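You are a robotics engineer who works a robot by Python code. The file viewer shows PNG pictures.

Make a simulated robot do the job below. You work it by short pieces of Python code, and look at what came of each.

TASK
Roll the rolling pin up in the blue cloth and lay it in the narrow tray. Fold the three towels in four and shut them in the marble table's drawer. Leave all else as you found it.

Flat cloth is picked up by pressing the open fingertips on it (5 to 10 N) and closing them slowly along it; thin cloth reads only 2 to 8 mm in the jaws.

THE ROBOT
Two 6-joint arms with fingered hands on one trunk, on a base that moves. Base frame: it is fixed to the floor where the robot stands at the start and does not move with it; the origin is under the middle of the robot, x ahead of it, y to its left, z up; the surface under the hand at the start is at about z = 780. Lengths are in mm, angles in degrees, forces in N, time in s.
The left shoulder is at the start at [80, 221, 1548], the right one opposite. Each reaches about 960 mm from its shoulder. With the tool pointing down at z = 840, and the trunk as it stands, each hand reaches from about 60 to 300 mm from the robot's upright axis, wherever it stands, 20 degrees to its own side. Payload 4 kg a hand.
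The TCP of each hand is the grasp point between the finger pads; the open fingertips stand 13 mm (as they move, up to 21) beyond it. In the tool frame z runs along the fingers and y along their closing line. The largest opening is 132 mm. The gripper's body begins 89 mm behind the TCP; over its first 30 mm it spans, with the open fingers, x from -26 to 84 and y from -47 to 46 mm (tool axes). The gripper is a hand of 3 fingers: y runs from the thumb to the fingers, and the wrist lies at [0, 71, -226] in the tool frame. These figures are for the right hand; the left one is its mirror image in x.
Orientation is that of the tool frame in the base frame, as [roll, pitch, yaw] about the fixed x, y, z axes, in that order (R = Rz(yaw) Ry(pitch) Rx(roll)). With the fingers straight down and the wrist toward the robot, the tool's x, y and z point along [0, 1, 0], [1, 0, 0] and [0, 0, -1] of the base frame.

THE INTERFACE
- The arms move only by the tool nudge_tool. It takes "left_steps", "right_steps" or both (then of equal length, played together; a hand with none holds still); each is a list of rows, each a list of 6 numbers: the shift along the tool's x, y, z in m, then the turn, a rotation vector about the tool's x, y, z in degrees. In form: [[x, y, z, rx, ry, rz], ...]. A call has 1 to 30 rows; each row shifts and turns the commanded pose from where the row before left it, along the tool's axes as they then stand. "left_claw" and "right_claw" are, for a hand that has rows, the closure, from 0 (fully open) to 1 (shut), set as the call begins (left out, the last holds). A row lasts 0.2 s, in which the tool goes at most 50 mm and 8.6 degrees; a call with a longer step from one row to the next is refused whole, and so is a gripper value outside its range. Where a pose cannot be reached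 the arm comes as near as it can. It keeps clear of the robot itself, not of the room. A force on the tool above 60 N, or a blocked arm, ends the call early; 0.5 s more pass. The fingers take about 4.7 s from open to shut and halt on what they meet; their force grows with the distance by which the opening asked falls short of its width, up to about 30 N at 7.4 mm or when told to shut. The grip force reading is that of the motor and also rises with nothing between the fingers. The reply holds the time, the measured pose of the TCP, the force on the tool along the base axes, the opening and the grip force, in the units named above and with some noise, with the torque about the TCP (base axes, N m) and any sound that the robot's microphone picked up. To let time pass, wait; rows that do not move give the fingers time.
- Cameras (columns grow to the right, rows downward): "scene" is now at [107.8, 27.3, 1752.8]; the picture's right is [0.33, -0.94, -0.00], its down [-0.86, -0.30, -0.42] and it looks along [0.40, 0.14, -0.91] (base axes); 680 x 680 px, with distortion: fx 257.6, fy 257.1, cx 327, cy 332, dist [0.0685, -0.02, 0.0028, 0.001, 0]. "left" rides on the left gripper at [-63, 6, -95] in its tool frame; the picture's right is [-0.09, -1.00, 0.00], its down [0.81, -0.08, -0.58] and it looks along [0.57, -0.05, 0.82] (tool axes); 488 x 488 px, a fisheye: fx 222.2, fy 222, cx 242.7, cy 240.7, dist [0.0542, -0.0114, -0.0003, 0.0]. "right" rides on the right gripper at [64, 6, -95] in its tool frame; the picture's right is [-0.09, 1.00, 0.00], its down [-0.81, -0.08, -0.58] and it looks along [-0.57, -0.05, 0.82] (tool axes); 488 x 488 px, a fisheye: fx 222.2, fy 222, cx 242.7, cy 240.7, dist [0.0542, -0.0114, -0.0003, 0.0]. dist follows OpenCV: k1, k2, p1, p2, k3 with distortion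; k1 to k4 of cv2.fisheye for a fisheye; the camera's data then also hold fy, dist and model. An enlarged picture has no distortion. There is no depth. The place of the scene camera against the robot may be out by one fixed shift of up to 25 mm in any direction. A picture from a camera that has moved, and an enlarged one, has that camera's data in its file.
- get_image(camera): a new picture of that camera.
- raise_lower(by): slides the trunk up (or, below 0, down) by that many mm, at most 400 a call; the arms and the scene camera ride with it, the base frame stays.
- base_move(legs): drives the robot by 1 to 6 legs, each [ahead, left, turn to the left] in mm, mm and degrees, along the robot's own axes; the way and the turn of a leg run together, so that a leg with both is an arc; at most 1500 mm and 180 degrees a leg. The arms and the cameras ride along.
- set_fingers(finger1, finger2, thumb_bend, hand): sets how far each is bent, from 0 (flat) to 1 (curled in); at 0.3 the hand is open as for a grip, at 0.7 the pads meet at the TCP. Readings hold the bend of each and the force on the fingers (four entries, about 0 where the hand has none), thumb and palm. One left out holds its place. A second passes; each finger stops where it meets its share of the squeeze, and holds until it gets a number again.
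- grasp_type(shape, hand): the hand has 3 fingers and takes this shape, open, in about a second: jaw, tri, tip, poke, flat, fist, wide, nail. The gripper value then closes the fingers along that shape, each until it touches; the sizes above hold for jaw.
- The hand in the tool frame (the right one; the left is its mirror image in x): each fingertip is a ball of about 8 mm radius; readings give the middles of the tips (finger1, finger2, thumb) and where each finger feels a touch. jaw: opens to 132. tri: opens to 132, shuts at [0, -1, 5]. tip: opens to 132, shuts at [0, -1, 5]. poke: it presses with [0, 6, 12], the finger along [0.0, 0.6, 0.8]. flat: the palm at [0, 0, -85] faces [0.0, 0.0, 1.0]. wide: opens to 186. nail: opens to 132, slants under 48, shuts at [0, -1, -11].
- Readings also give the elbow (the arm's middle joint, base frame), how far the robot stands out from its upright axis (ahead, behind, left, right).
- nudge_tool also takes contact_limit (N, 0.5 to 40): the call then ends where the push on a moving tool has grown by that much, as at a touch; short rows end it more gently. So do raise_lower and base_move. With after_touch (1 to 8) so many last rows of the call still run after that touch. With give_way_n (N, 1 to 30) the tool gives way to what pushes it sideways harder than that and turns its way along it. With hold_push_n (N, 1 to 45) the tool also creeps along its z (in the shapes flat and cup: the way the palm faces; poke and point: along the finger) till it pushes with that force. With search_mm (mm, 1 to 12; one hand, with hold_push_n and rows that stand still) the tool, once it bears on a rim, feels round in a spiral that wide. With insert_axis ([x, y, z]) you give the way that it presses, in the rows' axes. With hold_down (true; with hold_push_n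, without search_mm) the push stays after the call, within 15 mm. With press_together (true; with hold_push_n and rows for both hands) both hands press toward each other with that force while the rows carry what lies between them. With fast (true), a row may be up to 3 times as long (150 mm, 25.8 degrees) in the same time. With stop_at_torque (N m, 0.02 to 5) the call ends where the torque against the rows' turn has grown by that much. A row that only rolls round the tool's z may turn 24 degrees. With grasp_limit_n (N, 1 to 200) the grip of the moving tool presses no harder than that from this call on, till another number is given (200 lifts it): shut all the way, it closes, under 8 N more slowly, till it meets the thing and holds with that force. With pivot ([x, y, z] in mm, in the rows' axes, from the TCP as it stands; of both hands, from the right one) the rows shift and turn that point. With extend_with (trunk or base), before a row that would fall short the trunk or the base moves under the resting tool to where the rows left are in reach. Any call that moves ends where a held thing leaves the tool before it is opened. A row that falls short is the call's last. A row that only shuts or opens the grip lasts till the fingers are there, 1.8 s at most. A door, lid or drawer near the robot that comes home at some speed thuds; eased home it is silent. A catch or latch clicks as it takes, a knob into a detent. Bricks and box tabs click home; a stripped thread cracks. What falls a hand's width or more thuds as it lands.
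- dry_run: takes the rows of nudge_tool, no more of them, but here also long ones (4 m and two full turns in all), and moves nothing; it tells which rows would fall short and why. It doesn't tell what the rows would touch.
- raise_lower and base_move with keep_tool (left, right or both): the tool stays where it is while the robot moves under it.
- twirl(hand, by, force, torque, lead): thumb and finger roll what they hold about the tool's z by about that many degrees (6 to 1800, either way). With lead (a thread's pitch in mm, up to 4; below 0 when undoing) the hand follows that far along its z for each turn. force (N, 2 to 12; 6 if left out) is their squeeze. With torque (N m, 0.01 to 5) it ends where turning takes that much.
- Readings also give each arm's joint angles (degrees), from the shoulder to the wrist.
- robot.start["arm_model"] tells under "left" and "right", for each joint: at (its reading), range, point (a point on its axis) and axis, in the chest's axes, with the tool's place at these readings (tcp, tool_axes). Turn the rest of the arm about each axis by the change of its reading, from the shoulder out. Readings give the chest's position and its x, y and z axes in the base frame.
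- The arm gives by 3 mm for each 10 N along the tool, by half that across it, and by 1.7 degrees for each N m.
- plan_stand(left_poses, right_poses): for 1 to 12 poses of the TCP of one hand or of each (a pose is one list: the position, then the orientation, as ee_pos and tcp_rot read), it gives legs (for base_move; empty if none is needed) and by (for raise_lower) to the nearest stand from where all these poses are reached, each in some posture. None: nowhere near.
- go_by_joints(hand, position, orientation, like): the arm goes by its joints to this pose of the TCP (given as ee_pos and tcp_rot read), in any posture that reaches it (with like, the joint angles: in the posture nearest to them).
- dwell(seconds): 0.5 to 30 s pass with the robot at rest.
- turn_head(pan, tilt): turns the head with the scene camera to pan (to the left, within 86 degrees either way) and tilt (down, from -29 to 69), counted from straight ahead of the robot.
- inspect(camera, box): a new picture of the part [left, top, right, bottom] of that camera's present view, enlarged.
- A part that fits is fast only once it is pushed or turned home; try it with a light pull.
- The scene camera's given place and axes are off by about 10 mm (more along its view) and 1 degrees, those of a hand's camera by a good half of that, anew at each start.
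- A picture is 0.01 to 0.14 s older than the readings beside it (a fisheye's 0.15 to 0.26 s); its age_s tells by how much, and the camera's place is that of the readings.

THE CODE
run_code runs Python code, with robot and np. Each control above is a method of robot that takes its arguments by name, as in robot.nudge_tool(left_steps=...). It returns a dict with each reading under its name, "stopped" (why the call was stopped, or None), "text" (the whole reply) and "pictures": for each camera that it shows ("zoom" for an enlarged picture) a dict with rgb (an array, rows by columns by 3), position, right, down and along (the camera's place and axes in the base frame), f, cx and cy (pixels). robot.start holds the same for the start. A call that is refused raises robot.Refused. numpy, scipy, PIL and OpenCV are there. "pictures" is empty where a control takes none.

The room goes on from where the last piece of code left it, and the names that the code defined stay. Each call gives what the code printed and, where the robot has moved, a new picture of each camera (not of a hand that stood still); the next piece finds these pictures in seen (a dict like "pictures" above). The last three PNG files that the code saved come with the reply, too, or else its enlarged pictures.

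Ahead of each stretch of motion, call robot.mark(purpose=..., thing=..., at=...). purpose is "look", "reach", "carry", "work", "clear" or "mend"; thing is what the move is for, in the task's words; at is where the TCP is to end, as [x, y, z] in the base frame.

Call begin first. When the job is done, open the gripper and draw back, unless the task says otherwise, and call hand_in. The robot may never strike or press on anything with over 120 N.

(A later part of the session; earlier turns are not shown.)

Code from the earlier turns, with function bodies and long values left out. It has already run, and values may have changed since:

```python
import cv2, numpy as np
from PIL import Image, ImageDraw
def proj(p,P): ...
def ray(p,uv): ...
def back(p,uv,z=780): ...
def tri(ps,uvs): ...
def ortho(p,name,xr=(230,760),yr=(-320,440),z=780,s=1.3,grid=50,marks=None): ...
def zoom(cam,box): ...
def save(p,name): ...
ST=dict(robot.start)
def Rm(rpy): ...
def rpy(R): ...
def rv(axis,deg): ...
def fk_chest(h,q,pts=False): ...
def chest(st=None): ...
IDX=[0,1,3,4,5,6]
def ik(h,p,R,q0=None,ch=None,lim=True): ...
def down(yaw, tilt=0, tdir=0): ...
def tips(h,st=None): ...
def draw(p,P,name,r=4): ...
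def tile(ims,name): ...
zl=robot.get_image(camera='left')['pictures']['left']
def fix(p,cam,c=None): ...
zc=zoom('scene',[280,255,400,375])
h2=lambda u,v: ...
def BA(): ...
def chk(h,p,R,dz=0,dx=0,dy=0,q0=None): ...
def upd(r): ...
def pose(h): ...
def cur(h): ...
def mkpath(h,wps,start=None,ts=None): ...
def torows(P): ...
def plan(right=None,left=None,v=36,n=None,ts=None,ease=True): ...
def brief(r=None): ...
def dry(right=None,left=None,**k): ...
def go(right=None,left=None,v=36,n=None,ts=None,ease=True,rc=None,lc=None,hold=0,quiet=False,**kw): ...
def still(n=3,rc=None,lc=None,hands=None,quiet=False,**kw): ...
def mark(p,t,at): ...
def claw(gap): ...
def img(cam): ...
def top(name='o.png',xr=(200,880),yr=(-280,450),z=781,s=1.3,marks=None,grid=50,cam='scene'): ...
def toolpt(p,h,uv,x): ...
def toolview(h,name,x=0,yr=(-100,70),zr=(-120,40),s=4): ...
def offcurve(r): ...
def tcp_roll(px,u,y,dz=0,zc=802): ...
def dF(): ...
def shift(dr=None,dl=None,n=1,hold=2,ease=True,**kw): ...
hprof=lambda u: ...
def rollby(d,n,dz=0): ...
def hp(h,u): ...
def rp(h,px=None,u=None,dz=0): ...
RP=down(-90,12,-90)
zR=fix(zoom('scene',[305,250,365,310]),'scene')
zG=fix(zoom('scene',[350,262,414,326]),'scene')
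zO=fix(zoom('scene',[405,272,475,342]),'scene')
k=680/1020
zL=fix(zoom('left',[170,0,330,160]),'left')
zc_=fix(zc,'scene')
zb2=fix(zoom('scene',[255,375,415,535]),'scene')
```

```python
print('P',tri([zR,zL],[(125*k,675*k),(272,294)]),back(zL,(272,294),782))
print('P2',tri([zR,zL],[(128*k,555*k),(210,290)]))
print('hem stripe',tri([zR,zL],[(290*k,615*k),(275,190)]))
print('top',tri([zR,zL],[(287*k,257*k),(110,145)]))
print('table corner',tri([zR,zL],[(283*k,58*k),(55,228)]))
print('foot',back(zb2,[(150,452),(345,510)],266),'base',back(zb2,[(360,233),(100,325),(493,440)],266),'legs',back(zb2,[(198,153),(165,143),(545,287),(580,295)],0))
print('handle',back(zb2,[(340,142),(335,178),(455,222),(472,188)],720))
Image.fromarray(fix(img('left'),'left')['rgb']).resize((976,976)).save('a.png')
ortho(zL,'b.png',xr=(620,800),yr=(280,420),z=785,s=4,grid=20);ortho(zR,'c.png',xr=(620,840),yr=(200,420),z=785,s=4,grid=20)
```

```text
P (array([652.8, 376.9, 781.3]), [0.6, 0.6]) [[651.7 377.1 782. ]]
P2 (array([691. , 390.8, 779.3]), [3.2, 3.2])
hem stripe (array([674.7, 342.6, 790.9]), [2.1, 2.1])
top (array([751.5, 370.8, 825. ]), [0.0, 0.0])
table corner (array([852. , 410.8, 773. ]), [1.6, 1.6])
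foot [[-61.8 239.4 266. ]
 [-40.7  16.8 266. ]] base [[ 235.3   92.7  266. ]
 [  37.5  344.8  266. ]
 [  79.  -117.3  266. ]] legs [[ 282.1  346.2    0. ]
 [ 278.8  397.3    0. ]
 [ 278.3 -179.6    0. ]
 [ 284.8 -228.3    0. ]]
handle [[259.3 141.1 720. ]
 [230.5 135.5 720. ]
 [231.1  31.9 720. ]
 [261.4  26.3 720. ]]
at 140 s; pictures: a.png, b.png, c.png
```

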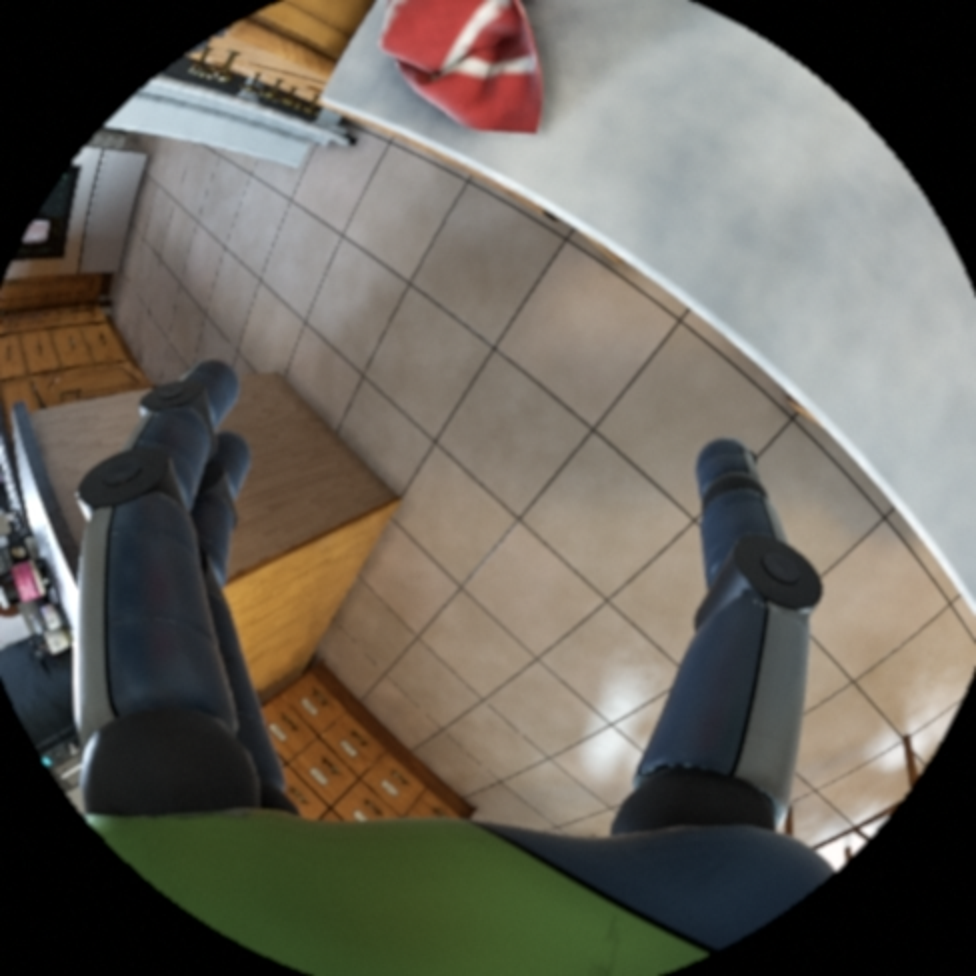

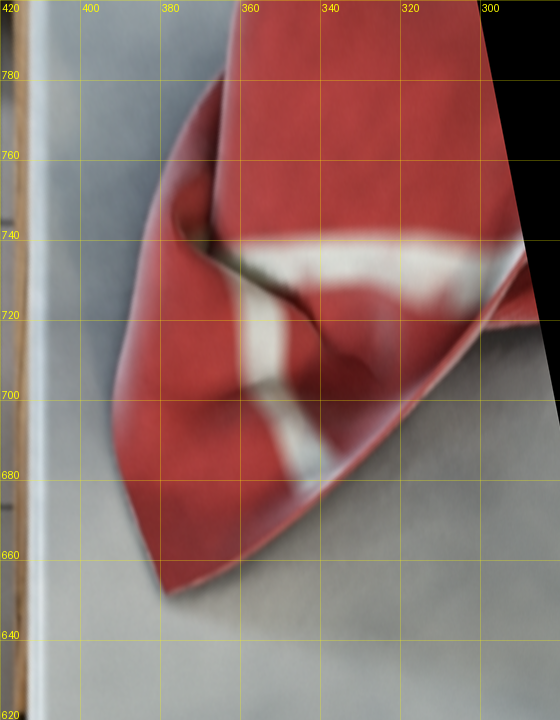

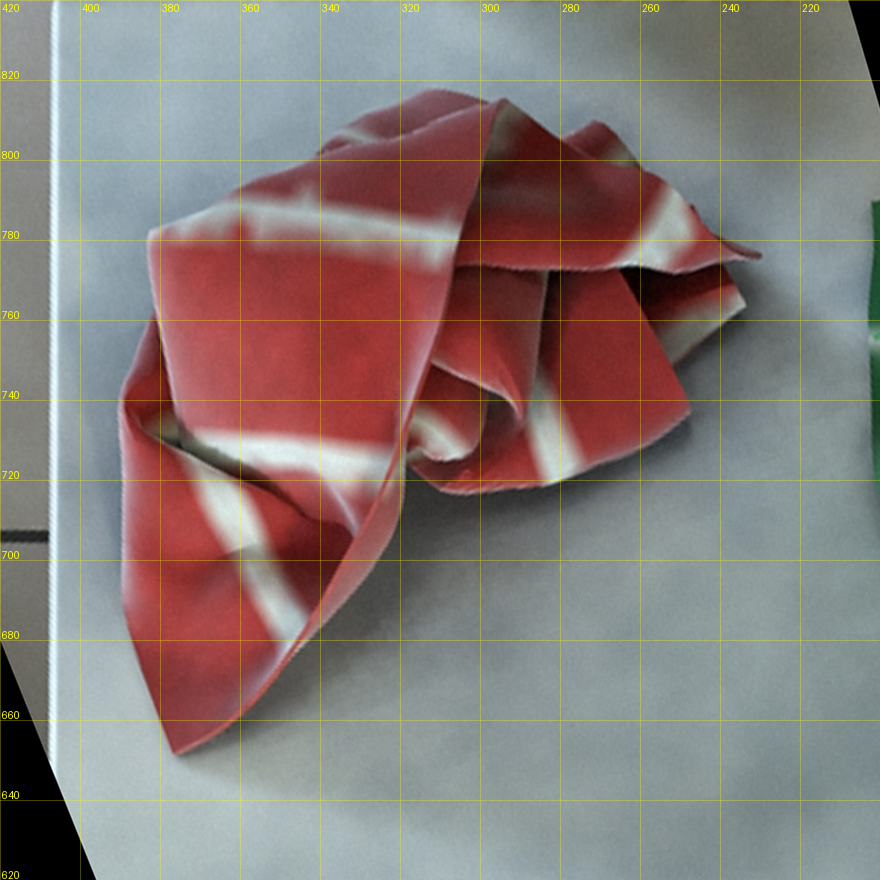

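```python
def chks(L,dzs=(0,)):
    for dz in dzs:
        for n,(h,p,R) in L.items():
            q,e=chk(h,p,R,dz);print(dz,n,q[IDX].round(),round(e))
chks({'preP':('left',(630,380,850),down(68,22,-10)),'P':('left',(676,367,794),down(68,4,-22)),
 'rdyR':('right',(450,-70,925),down(-40,45,20)),
 'hangL':('left',(480,200,1150),down(20,75,-20)),
 'hold2L':('left',(450,260,1080),down(0,60,0)),'hold2R':('right',(450,20,1080),down(0,60,0)),
 'layL':('left',(320,260,800),down(0,35,0)),'layR':('right',(320,20,800),down(0,35,0)),
 'midR':('right',(390,140,795),down(-90)),'drawR':('right',(170,80,720),down(-90))},(0,-120))
```

```text
0 preP [ 15.  22.  61.  40. -92.  43.] 0
0 P [ 10.  47.  12.  35. -78.  43.] 40
0 rdyR [ 13. -17. 114.  40. -98.  19.] 0
0 hangL [ -4. -18. 141.  34. -88.  17.] 0
0 hold2L [ -18.  -20.  141.   -6. -102.   16.] 0
0 hold2R [ -32.  -15.  137.  -11. -105.   28.] 0
0 layL [-22. -28. 107.   2. -84.  22.] 0
0 layR [-38. -24. 105.   3. -85.  38.] 0
0 midR [-30.  -2.  85.  38. -65. 110.] 0
0 drawR [-53. -28.  92.  39. -37. 118.] 0
-120 preP [  15.   21.   83.   42. -107.   57.] 0
-120 P [  10.   44.   36.   35. -100.   56.] 0
-120 rdyR [  13.  -13.  131.   44. -113.   33.] 0
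-120 hangL [  -2.    1.  147.   40. -110.   31.] 31
-120 hold2L [ -19.   -9.  147.   -8. -115.   14.] 47
-120 hold2R [ -32.   -8.  147.  -13. -115.   24.] 42
-120 layL [ -22.  -31.  129.    2. -103.   22.] 0
-120 layR [ -38.  -26.  126.    3. -104.   39.] 0
-120 midR [-30.  -3. 106.  34. -82. 122.] 0
-120 drawR [-53. -35. 118.  29. -53. 132.] 0
at 140 s; pictures: none, as the robot has not moved
```

```python
mark('reach','red towel',(676,367,794))
W=dict(left=[((630,382,862),down(66,22,-10))],right=[((450,-80,930),down(-45,42,10))])
r=dry(**W)
if 'every row' in r['text']:
    go(**W,lc=claw(24),rc=claw(50),n=12,quiet=True)
    r=upd(robot.raise_lower(by=-100,keep_tool='both'))
    go(left=[((672,369,832),down(68,5,-22))],v=22)
pl=fix(img('left'),'left');ortho(pl,'a.png',xr=(620,800),yr=(280,420),z=783,s=4,grid=20)
```

```text
9 rows: every row is in reach
left fingertips at the last pose, as now bent (base frame): [[671.0, 445.0, 869.0], [651.0, 454.0, 860.0], [603.0, 313.0, 851.0]]
right fingertips at the last pose, as now bent (base frame): [[482.0, -102.0, 949.0], [470.0, -118.0, 935.0], [429.0, -49.0, 911.0]]
R [449.6, -80.1, 930.5] [152.6, -33.3, 53.0] F [0.6, -2.0, 2.2] gap 50.0 ff 0.0 q [10, -15, 132, 38, -109, 38]
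L [671.8, 368.9, 831.2] [-179.7, 4.8, 157.9] F [-0.7, -0.1, 0.1] gap 23.8 ff 0.1 q [11, 40, 47, 37, -105, 59]
t 146.8 base [2.5, 108.3, 0.1] chest z 1375.7 ["left joints allow a turn about the tool's z of: [230.0, -110.0]"]
at 147 s; pictures: scene, right, left, a.png
```

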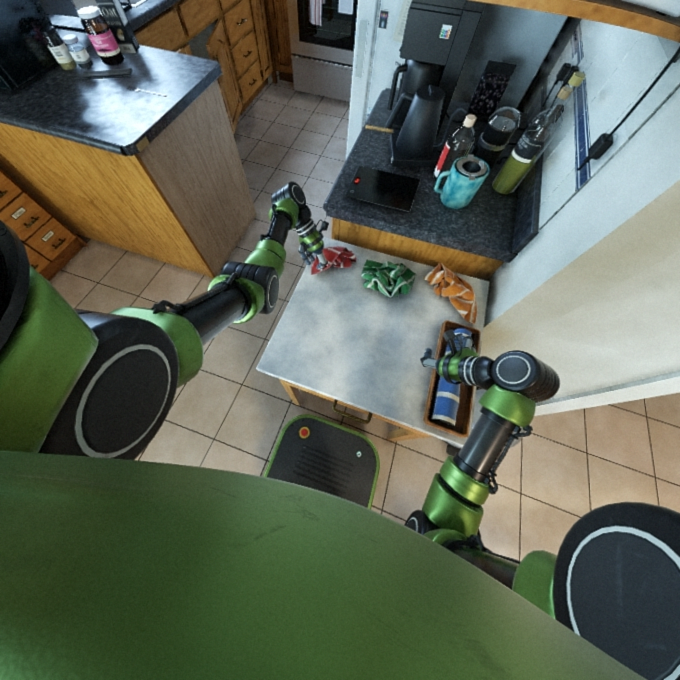

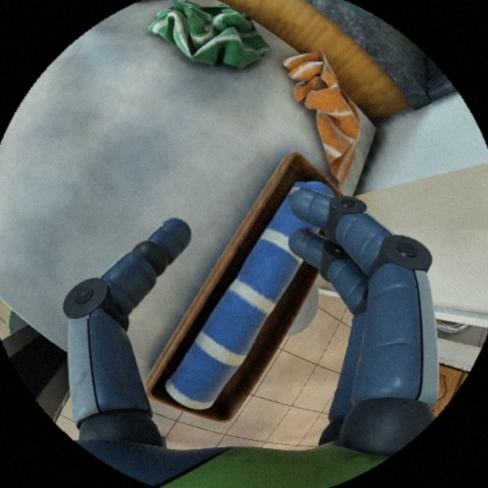

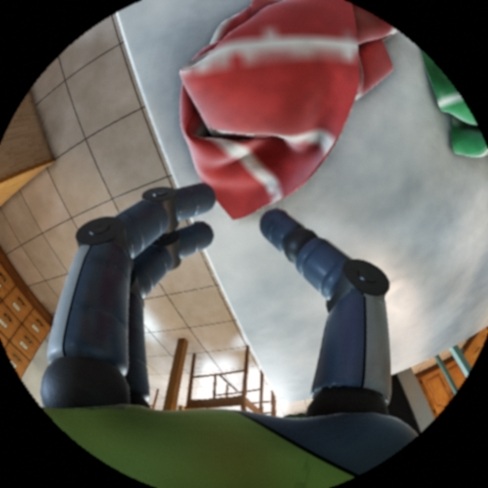

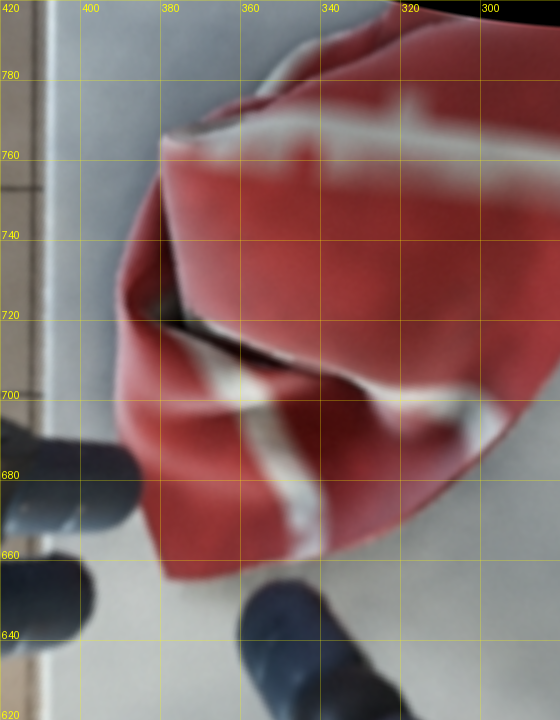

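```python
def press_pinch(hands,push=6,n1=5,n2=7):
    still(n1,hands=hands,hold_push_n=push,quiet=True)
    for h in hands: print(h,'tips',tips(h).round(1).tolist(),ST[h+'_wrist_force'])
    r=still(n2,rc=1 if 'right' in hands else None,lc=1 if 'left' in hands else None,hold_push_n=push)
    for h in hands: print(h,ST[h+'_fingertips'])
RL=down(68,3,-22)
go(left=[((676,367,800),RL)],v=12,quiet=True)
press_pinch(['left'])
mark('carry','red towel',(660,360,850))
go(left=[((672,365,820),RL),((660,358,850),down(66,12,-22))],v=14)
save(zoom('left',[130,90,370,330]),'a.png')
```

```text
left tips [[695.8, 380.3, 791.8], [673.5, 389.7, 790.5], [669.3, 348.2, 790.5]] [-1.9, 0.8, 6.3]
R [449.4, -80.2, 930.5] [152.6, -33.4, 53.0] F [1.0, -2.1, 1.9] gap 50.0 ff 0.0 q [10, -15, 132, 38, -109, 38]
L [677.8, 367.3, 793.8] [179.8, 3.2, 158.0] F [-0.8, 1.7, 5.7] gap 0.0 ff 29.7 q [10, 47, 27, 35, -95, 53]
t 152.7 base [2.5, 108.3, 0.1] chest z 1375.8 ["left joints allow a turn about the tool's z of: [0.0, -110.0]"]
left [[-12.4, -3.5, 4.0], [11.6, 1.0, 3.2], [-0.1, 2.4, 0.7]]
R [449.7, -80.1, 930.4] [152.6, -33.3, 53.0] F [0.8, -1.8, 1.9] gap 50.0 ff 0.0 q [10, -15, 132, 38, -109, 38]
L [658.6, 357.5, 847.4] [179.6, 11.7, 156.1] F [-0.8, 0.5, -0.1] gap 0.0 ff 3.1 q [11, 32, 64, 40, -108, 59]
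t 154.9 base [2.6, 108.3, 0.1] chest z 1375.7 ["left joints allow a turn about the tool's z of: [20.0, -110.0]"]
at 155 s; pictures: scene, left, a.png
```

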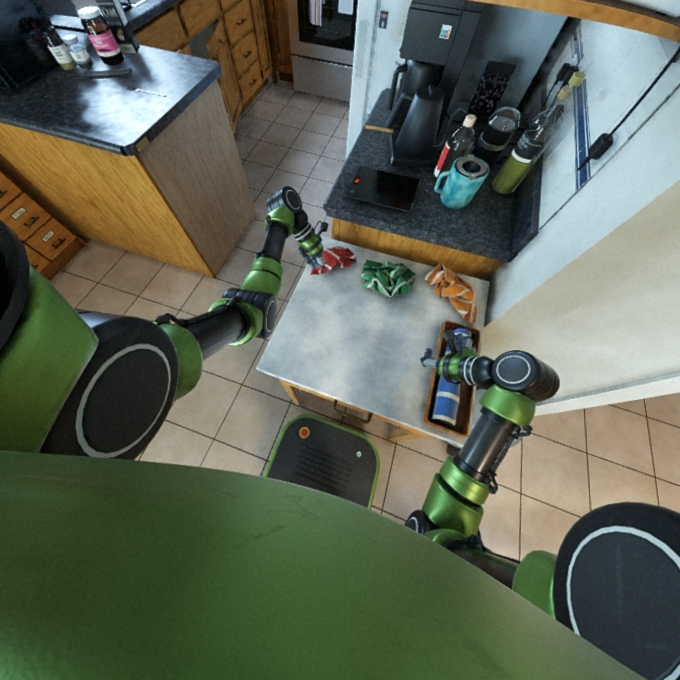

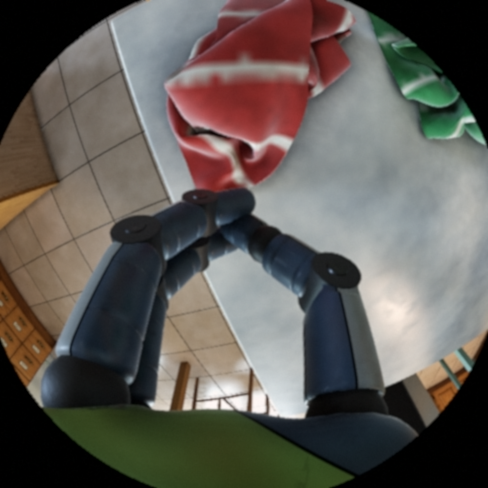

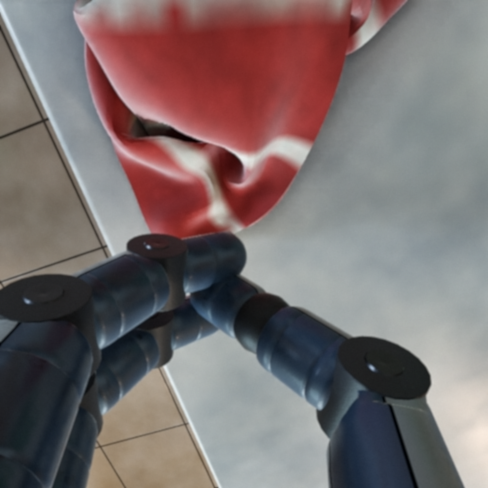

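```python
mark('mend','red towel',(660,358,848))
still(4,lc=claw(40))
print(ST['left_fingertips'])
zL=fix(zoom('left',[120,40,360,280]),'left');save(zL,'a.png')
zR2=fix(zoom('scene',[295,230,360,295]),'scene');save(zR2,'b.png')
ortho(zL,'c.png',xr=(620,800),yr=(280,420),z=783,s=4,grid=20)
```

```text
R [449.7, -80.1, 930.4] [152.6, -33.3, 53.0] F [0.6, -2.2, 2.2] gap 50.0 ff 0.1 q [10, -15, 132, 38, -109, 38]
L [658.8, 357.4, 847.5] [179.6, 11.6, 156.1] F [-0.7, 0.4, 0.1] gap 40.9 ff 0.1 q [11, 32, 64, 40, -108, 59]
t 156.6 base [2.6, 108.3, 0.1] chest z 1375.7 ["left joints allow a turn about the tool's z of: [20.0, -110.0]"]
[[-11.3, 29.2, 6.3], [12.2, 28.2, 5.6], [0.4, -30.4, 4.0]]
at 157 s; pictures: scene, left, a.png, b.png, c.png
```

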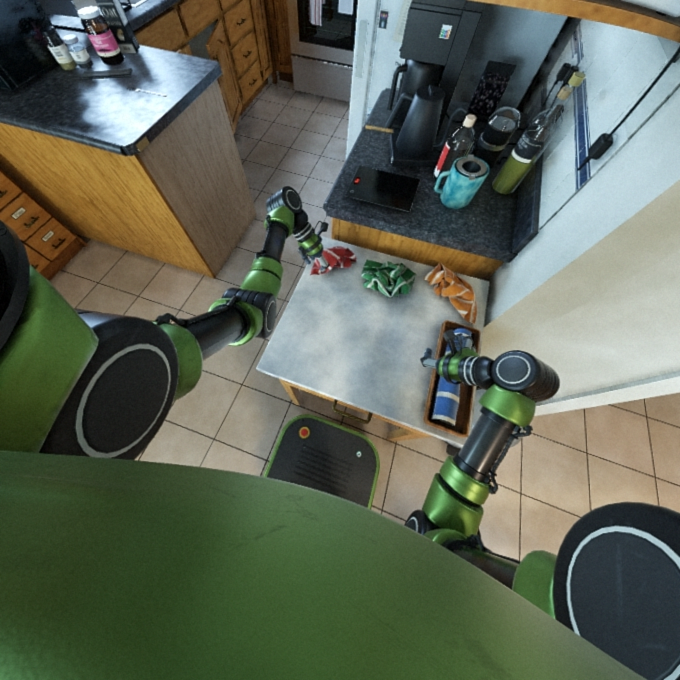

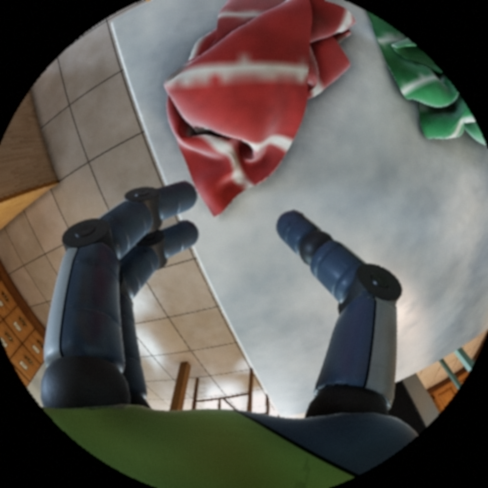

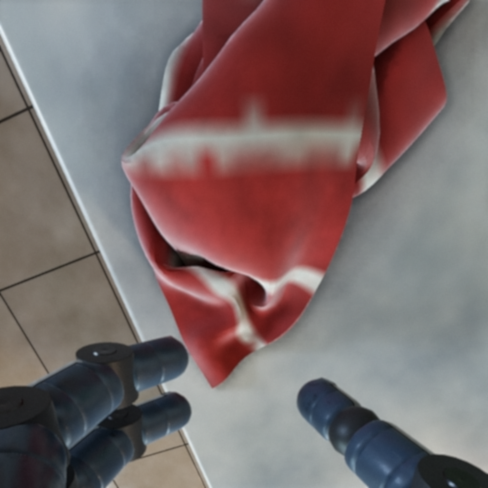

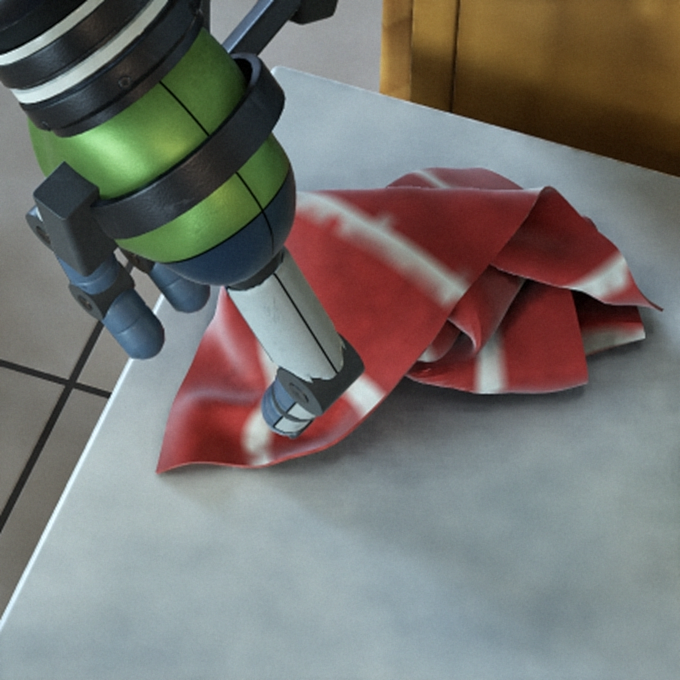

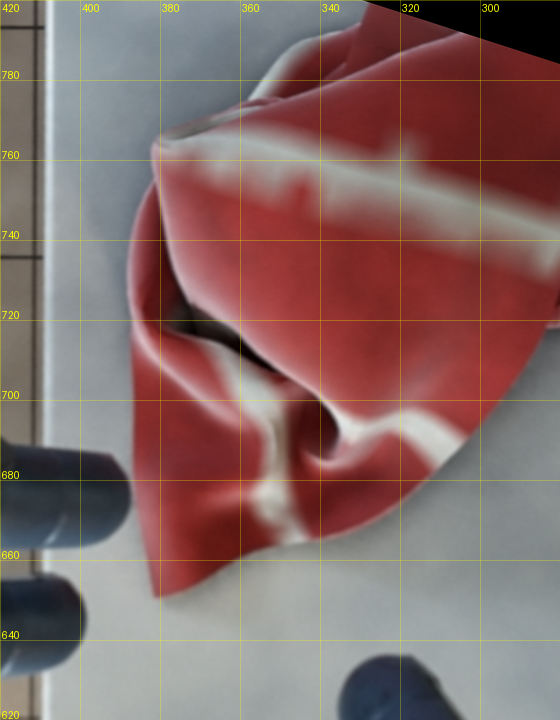

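```python
RL=down(88)
print(chk('left',(680,355,793),RL))
mark('mend','red towel',(680,355,794))
go(left=[((676,356,822),down(84,3,-10)),((680,355,800),RL)],v=16,lc=claw(35),grasp_limit_n=12,quiet=True)
still(5,hands=['left'],hold_push_n=7);print(tips('left'))
save(zoom('left',[120,90,360,330]),'a.png')
```

```text
(array([  9. ,  43.7,   0. ,  33.4,  39.2, -87.2,  73.3]), 1.4038020863323602e-10)
R [449.6, -80.4, 930.3] [152.6, -33.4, 53.0] F [0.7, -2.0, 2.0] gap 50.0 ff 0.1 q [10, -15, 132, 38, -109, 38]
L [681.0, 355.1, 795.5] [-179.9, 0.3, 178.1] F [-0.8, 0.1, 6.5] gap 35.0 ff 0.1 q [9, 42, 37, 39, -88, 74]
t 161.1 base [2.6, 108.3, 0.1] chest z 1375.7 ["left joints allow a turn about the tool's z of: [10.0, -90.0]"]
[[694.3 380.8 790.6]
 [669.8 379.5 790.1]
 [681.  329.1 791.1]]
at 161 s; pictures: scene, left, a.png
```

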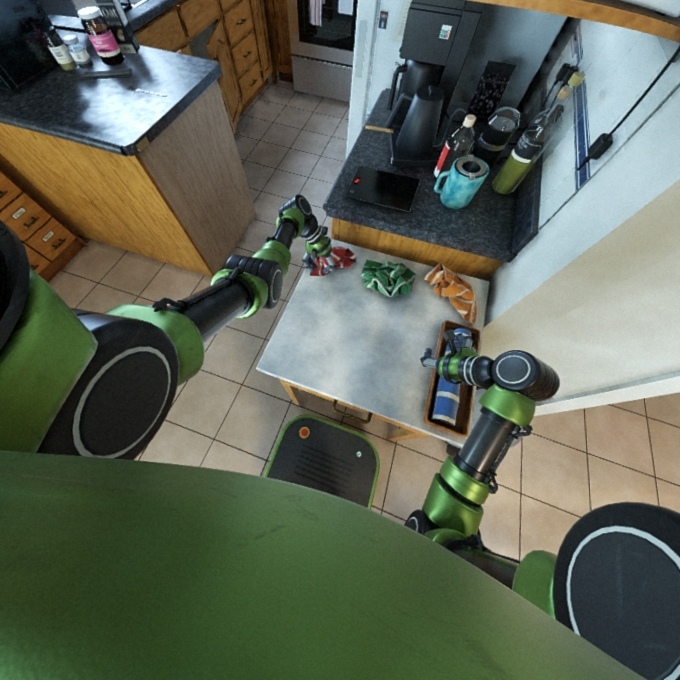

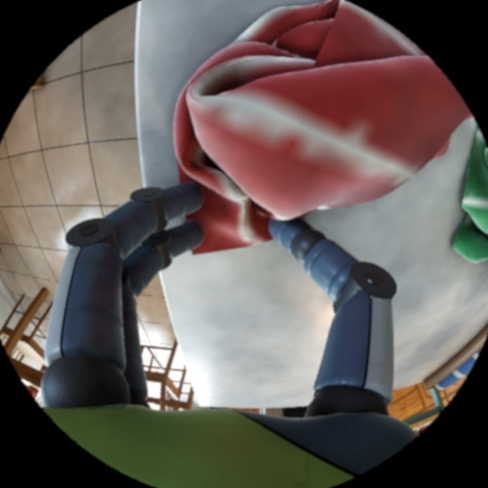

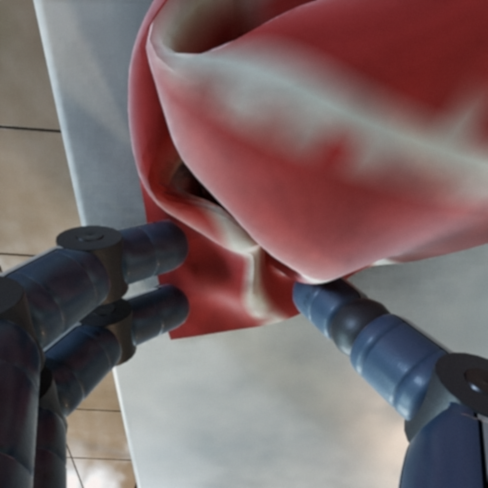

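```python
still(8,lc=1,hold_push_n=7,grasp_limit_n=12);print(ST['left_fingertips'])
save(zoom('left',[150,120,330,300]),'a.png')
```

```text
R [449.3, -80.5, 930.6] [152.6, -33.4, 53.0] F [1.1, -1.9, 2.2] gap 50.0 ff 0.0 q [10, -15, 132, 38, -109, 38]
L [681.3, 355.1, 796.0] [-179.9, 0.4, 178.1] F [-0.4, -0.3, 7.8] gap 0.0 ff 12.0 q [9, 42, 37, 39, -88, 74]
t 164.8 base [2.6, 108.3, 0.1] chest z 1375.8 ["left joints allow a turn about the tool's z of: [10.0, -90.0]"]
[[-12.1, 7.2, 5.6], [12.0, 4.7, 6.8], [0.2, -8.1, 3.9]]
at 165 s; pictures: scene, left, a.png
```

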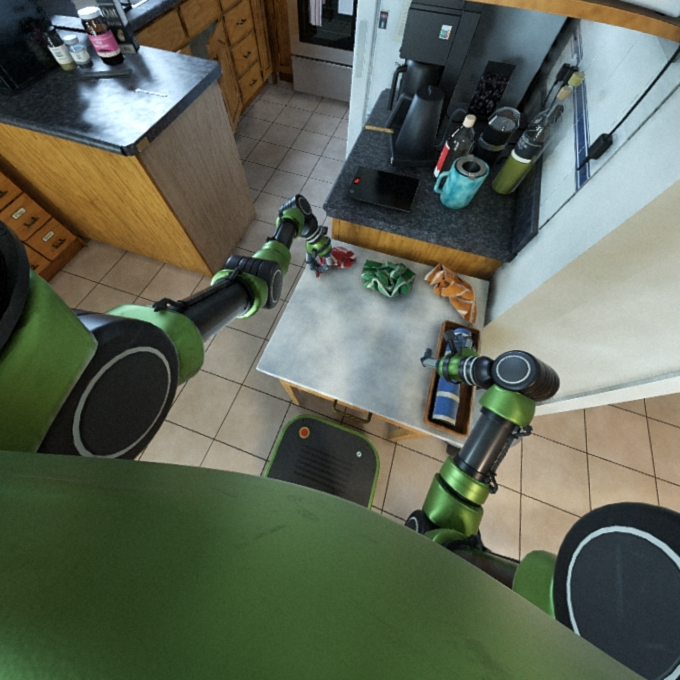

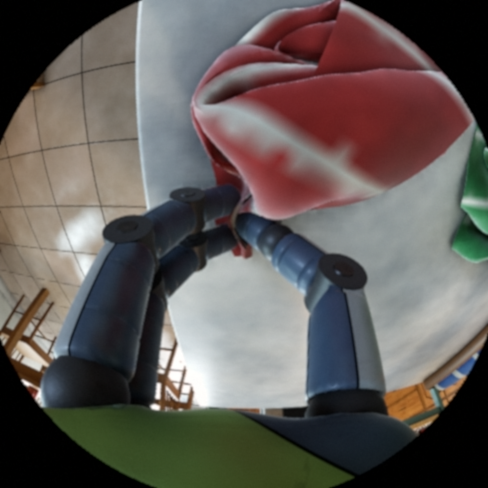

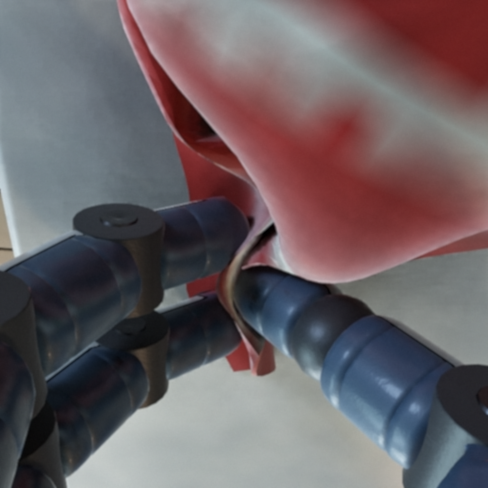

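```python
mark('carry','red towel',(490,200,1130))
go(left=[((678,354,815),RL),((668,348,850),down(84,10,0))],v=16,quiet=True)
r=upd(robot.raise_lower(by=110));brief(r)
W=dict(left=[((590,290,1050),down(50,40,-5)),((490,200,1130),down(15,68,-10))],right=[((430,-90,1000),down(-40,50,15)),((400,-90,960),down(-30,55,30))],v=32)
r=dry(**W)
if 'every row' in r['text']: go(**W,hold=3)
```

```text
R [450.2, -79.9, 1039.6] [152.6, -33.3, 53.0] F [0.8, -1.8, 1.8] gap 50.0 ff 0.0 q [10, -15, 132, 38, -109, 38]
L [666.9, 348.5, 955.7] [179.0, 9.5, 174.0] F [-0.5, 0.1, -0.1] gap 0.0 ff 12.2 q [9, 29, 67, 40, -97, 77]
t 168.7 base [2.6, 108.3, 0.1] chest z 1485.8 []
18 rows: right hand would fall short: row 10, 11, 12, 13 (row 10: the arm would meet the robot's body; short by 5.0 mm and 1.0 degrees; another posture of the arm reaches the last pose; with extend_with the robot looks for a place from which the rows are in reach)
left fingertips at the last pose, as now bent (base frame): [[497.0, 191.0, 1138.0], [496.0, 212.0, 1127.0], [489.0, 197.0, 1122.0]]
right fingertips at the last pose, as now bent (base frame): [[428.0, -100.0, 980.0], [423.0, -117.0, 963.0], [379.0, -68.0, 944.0]]
at 169 s; pictures: scene, right, left
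```

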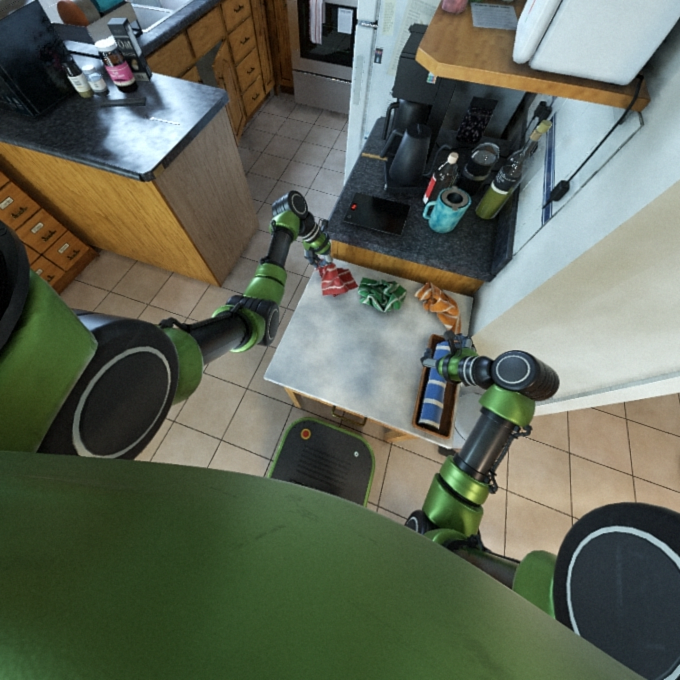

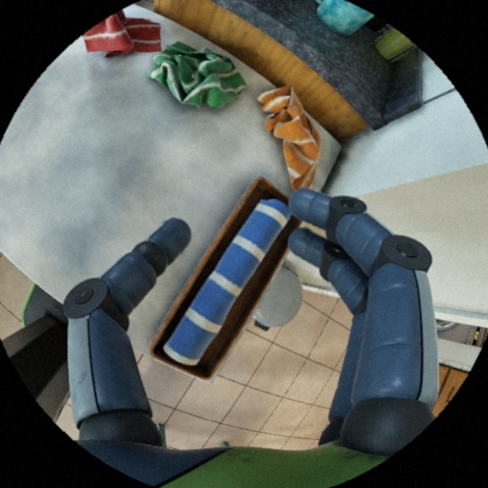

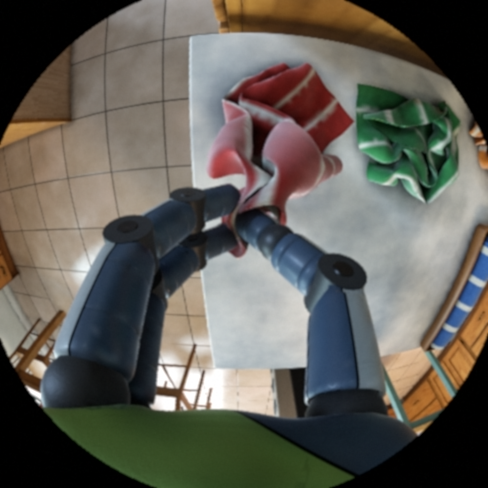

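```python
W=dict(left=[((590,290,1050),down(50,40,-5)),((500,200,1130),down(15,68,-10))],right=[((455,-85,1000),down(-42,48,25)),((455,-70,950),down(-35,58,50))],v=32)
r=dry(**W)
if 'every row' in r['text']: go(**W,hold=3)
zs=fix(zoom('scene',[285,240,405,360]),'scene');save(zs,'a.png')
```

```text
18 rows: every row is in reach
left fingertips at the last pose, as now bent (base frame): [[507.0, 191.0, 1138.0], [506.0, 212.0, 1127.0], [499.0, 197.0, 1122.0]]
right fingertips at the last pose, as now bent (base frame): [[486.0, -81.0, 960.0], [480.0, -92.0, 940.0], [429.0, -47.0, 946.0]]
right off by [ 1.9 -0.8  3.7]
R [456.9, -70.8, 953.7] [168.7, -55.8, 59.5] F [0.3, -1.6, 1.7] gap 50.0 ff 0.0 q [25, -8, 100, 58, -115, 6]
L [499.0, 199.8, 1130.1] [113.7, 23.0, 89.4] F [1.6, -0.1, 0.6] gap 0.0 ff 11.8 q [-16, -14, 138, 13, -92, 24]
t 175.5 base [2.6, 108.3, 0.1] chest z 1485.8 ["left joints allow a turn about the tool's z of: [210.0, -120.0]", "right joints allow a turn about the tool's z of: [120.0, -170.0]"]
at 176 s; pictures: scene, right, left, a.png
```

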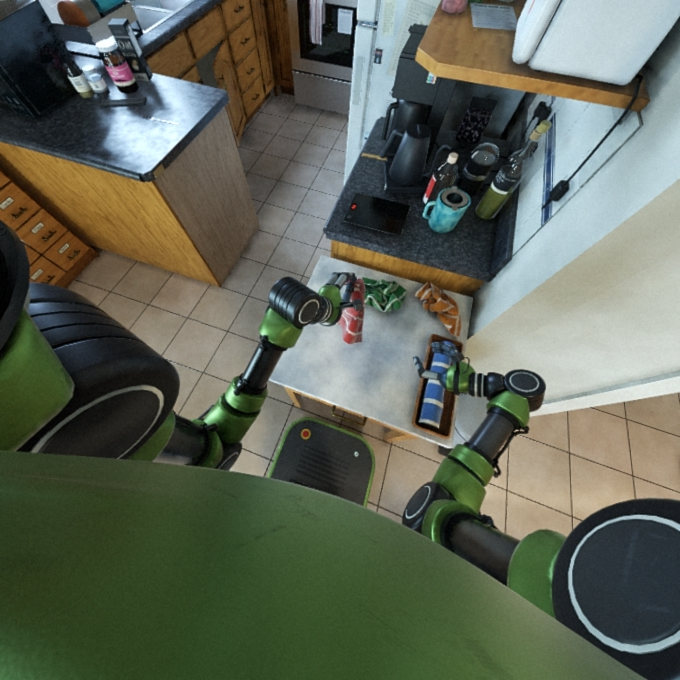

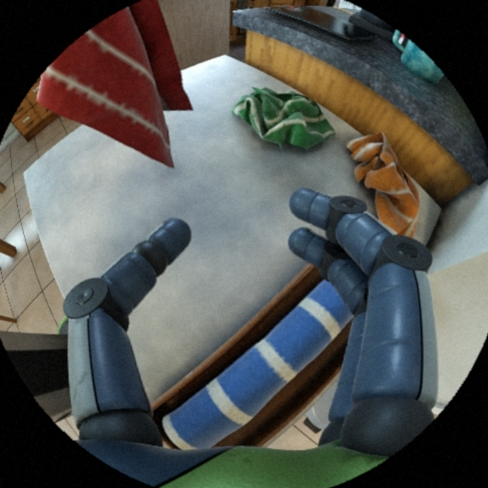

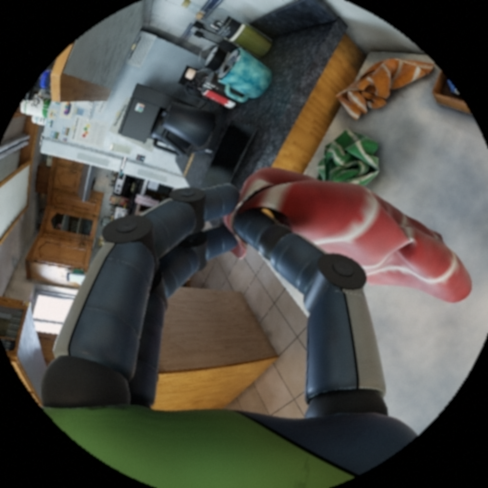

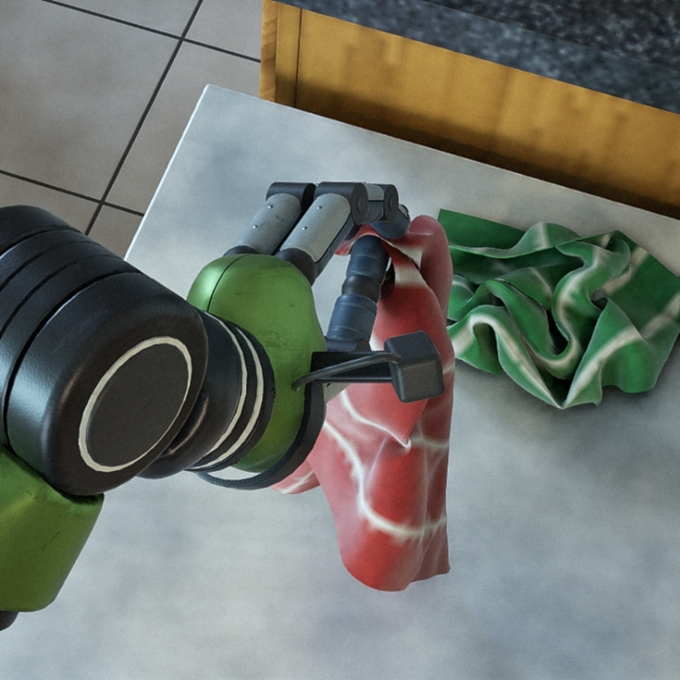

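```python
zr1=fix(zoom('right',[20,0,220,200]),'right');zl1=fix(zoom('left',[220,110,480,370]),'left');zs=fix(zoom('scene',[315,270,395,350]),'scene')
for z,n in((zr1,'a.png'),(zl1,'b.png')): Image.fromarray(z['rgb']).resize((976,976),Image.LANCZOS).save(n)
save(zs,'c.png')
```

```text
at 178 s; pictures: a.png, b.png, c.png
```

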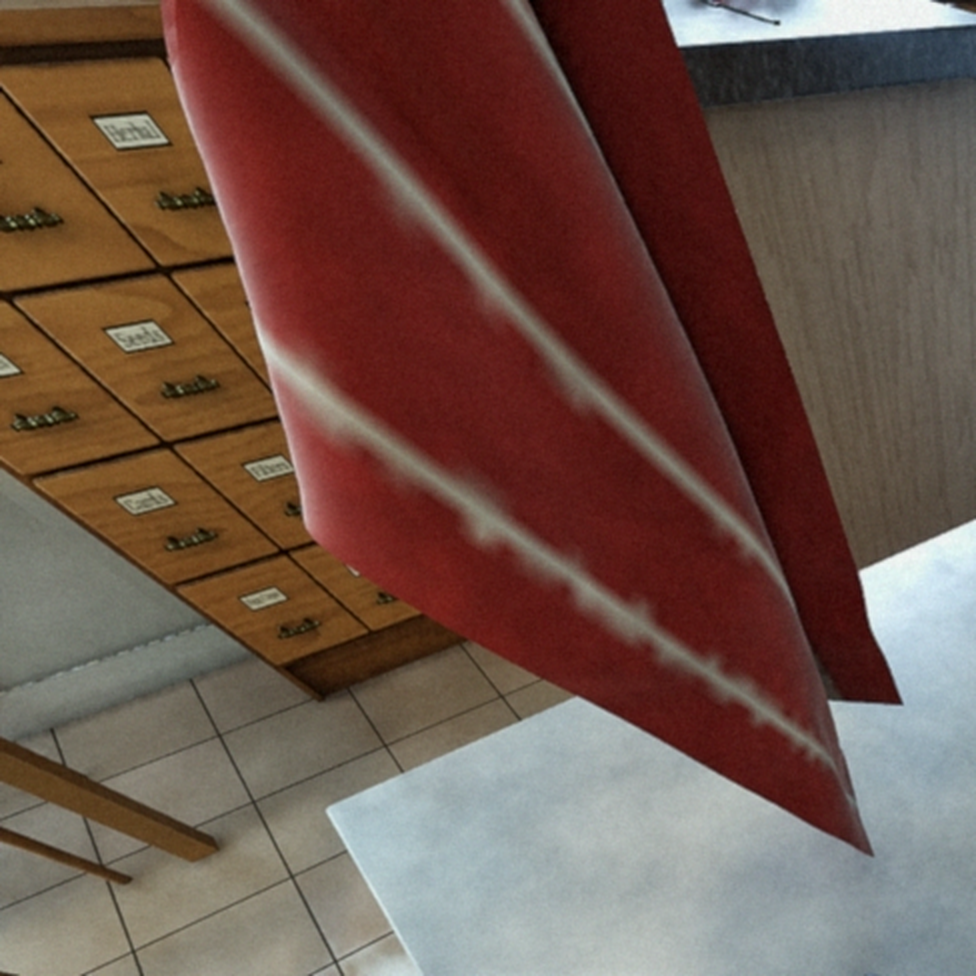

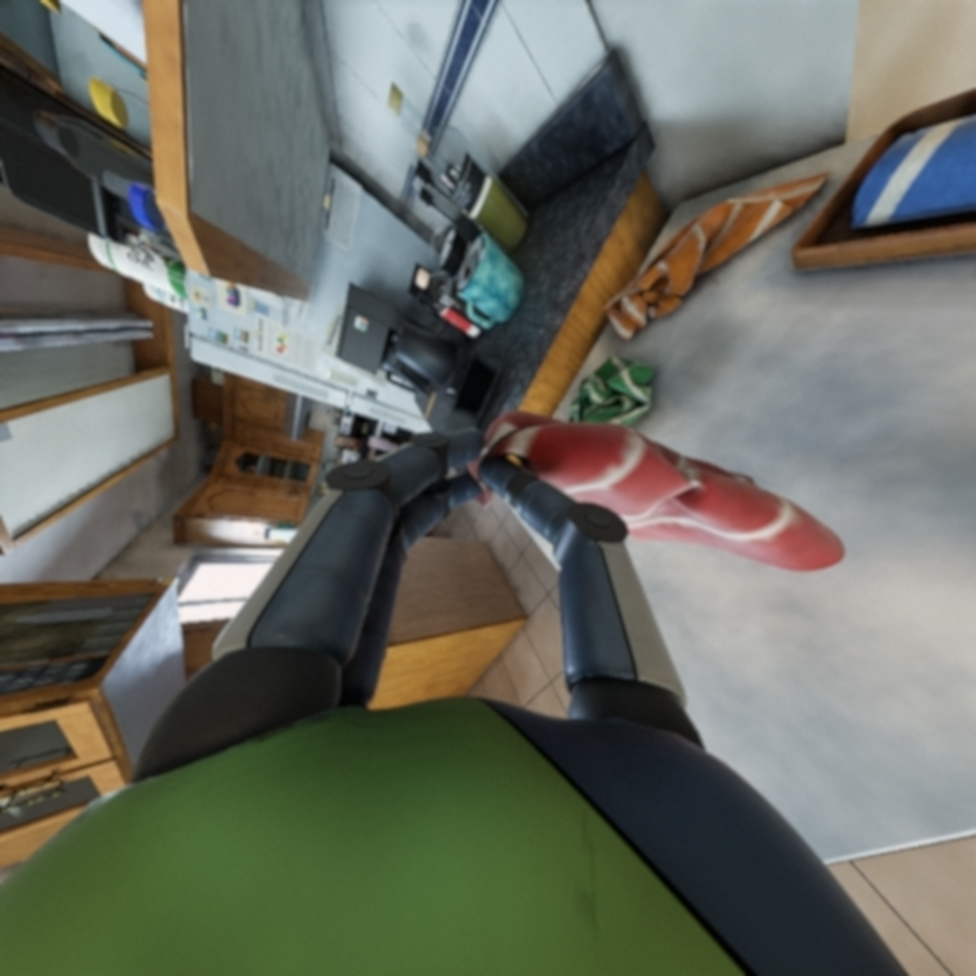

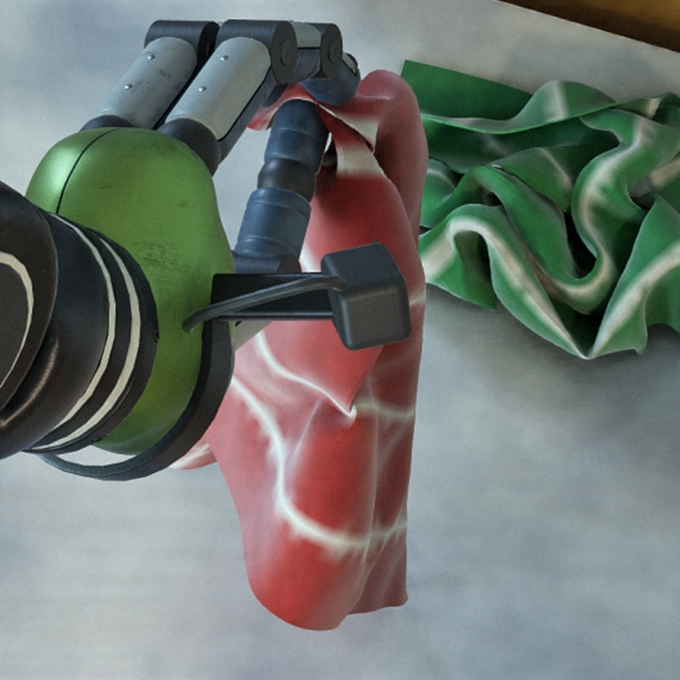

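```python
print('D',tri([zs,zr1],[(405,603),h2(872,855)]))
print('fold',tri([zs,zr1],[(320,628),h2(315,540)]))
G=pose('left')[0]
d=ray(zr1,h2(900,703))[0];o=zr1['position'];print(o,d)
for t in range(220,420,20):
    X=o+d*t;print(t,X,np.linalg.norm(X-G).round(),proj(zs,X)[0],proj(zl1,X)[0]*2)
```

```text
D (array([504.8, 118.8, 800. ]), [2.9, 2.9])
fold (array([404.3, 143.9, 977.8]), [0.6, 0.6])
[ 427.1 -102.6 1054.5] [ 0.4  0.7 -0.6]
220 [516.   56.1 930.8] 246.0 [616.6 491.4] [747.1 365.1]
240 [524.1  70.5 919.5] 248.0 [579.3 474.6] [724. 386.]
260 [532.1  84.9 908.3] 252.0 [543.3 458.4] [704.5 403.6]
280 [540.2  99.4 897. ] 257.0 [508.6 442.8] [688.  418.5]
300 [548.3 113.8 885.8] 264.0 [475.1 427.7] [673.7 431.5]
320 [556.4 128.2 874.5] 272.0 [442.7 413.1] [661.2 442.7]
340 [564.5 142.7 863.3] 281.0 [411.4 399. ] [650.2 452.6]
360 [572.5 157.1 852. ] 291.0 [381.1 385.4] [640.5 461.4]
380 [580.6 171.5 840.7] 302.0 [351.8 372.2] [631.9 469.2]
400 [588.7 185.9 829.5] 314.0 [323.4 359.4] [624.1 476.2]
at 178 s; pictures: none, as the robot has not moved
```

```python
def side(hd,pitch,roll=0):
    # tool z at heading hd, pitch deg below level; closing line level, fingers to the right of z (roll 0)
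    return down(hd-90,90-pitch,hd)@rv([0,0,1],roll)
RLc=down(15,68,-10)
print(side(90,0))
L={}
for a in(-45,-70,-90,-110): L['L%d'%a]=('left',(500,220,1140),rv([0,0,1],a)@RLc)
for hd in(45,60,75):
    for pt in(0,20): L['R%d_%d'%(hd,pt)]=('right',(490,120,880),side(hd,pt))
L['Rflip']=('right',(490,120,890),side(80,10,180))
chks(L)
```

```text
[[ 0.  1.  0.]
 [ 0. -0.  1.]
 [ 1. -0. -0.]]
0 L-45 [   9.   -2.  125.   40. -115.  -28.] 23
0 L-70 [   9.    5.  110.   41. -115.  -53.] 77
0 L-90 [   7.   13.   95.   38. -115.  -74.] 116
0 L-110 [   3.   67.    2.   15. -111. -114.] 112
0 R45_0 [ -4.   2.  52.  96. -82. -36.] 0
0 R45_20 [ -6.  -5.  75.  79. -76.  -4.] 0
0 R60_0 [ -0.  13.  36.  84. -97. -41.] 0
0 R60_20 [ -2.   4.  66.  72. -93.  -9.] 0
0 R75_0 [   1.   29.   12.   70. -105.  -51.] 14
0 R75_20 [  -1.   14.   52.   65. -106.  -18.] 0
0 Rflip [ -5.  -4.  69. -68.  37. -39.] 0
at 178 s; pictures: none, as the robot has not moved
```

```python
L={}
for a in(-30,-45,-60):
  for t in(95,110): L['L%d_%d'%(a,t)]=('left',(500,215,1160),down(15+a,t,-10+a))
chks(L)
W=dict(left=[((500,215,1160),down(-28,102,-53))],right=[((460,-20,905),side(65,15))],v=20)
r=dry(**W)
```

```text
0 L-30_95 [ 12. -15. 126.  54. -86. -32.] 0
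0 L-30_110 [ 13. -17. 118.  69. -74. -49.] 0
0 L-45_95 [  16.   -6.  118.   61. -101.  -41.] 0
0 L-45_110 [ 17.  -8. 110.  73. -92. -54.] 0
0 L-60_95 [  17.    3.  109.   65. -114.  -49.] 0
0 L-60_110 [  17.    1.  100.   76. -106.  -58.] 0
17 rows: right hand would fall short: row 12, 15 (row 12: joint 5 at its end (1 is at the shoulder); short by 3.0 mm and 2.0 degrees; the last pose is in reach with the trunk moved by 50.0 mm; with extend_with the robot looks for a place from which the rows are in reach)
left fingertips at the last pose, as now bent (base frame): [[495.0, 208.0, 1172.0], [513.0, 219.0, 1160.0], [500.0, 210.0, 1154.0]]
right fingertips at the last pose, as now bent (base frame): [[493.0, -26.0, 916.0], [490.0, -32.0, 892.0], [430.0, -2.0, 904.0]]
at 178 s; pictures: scene
```

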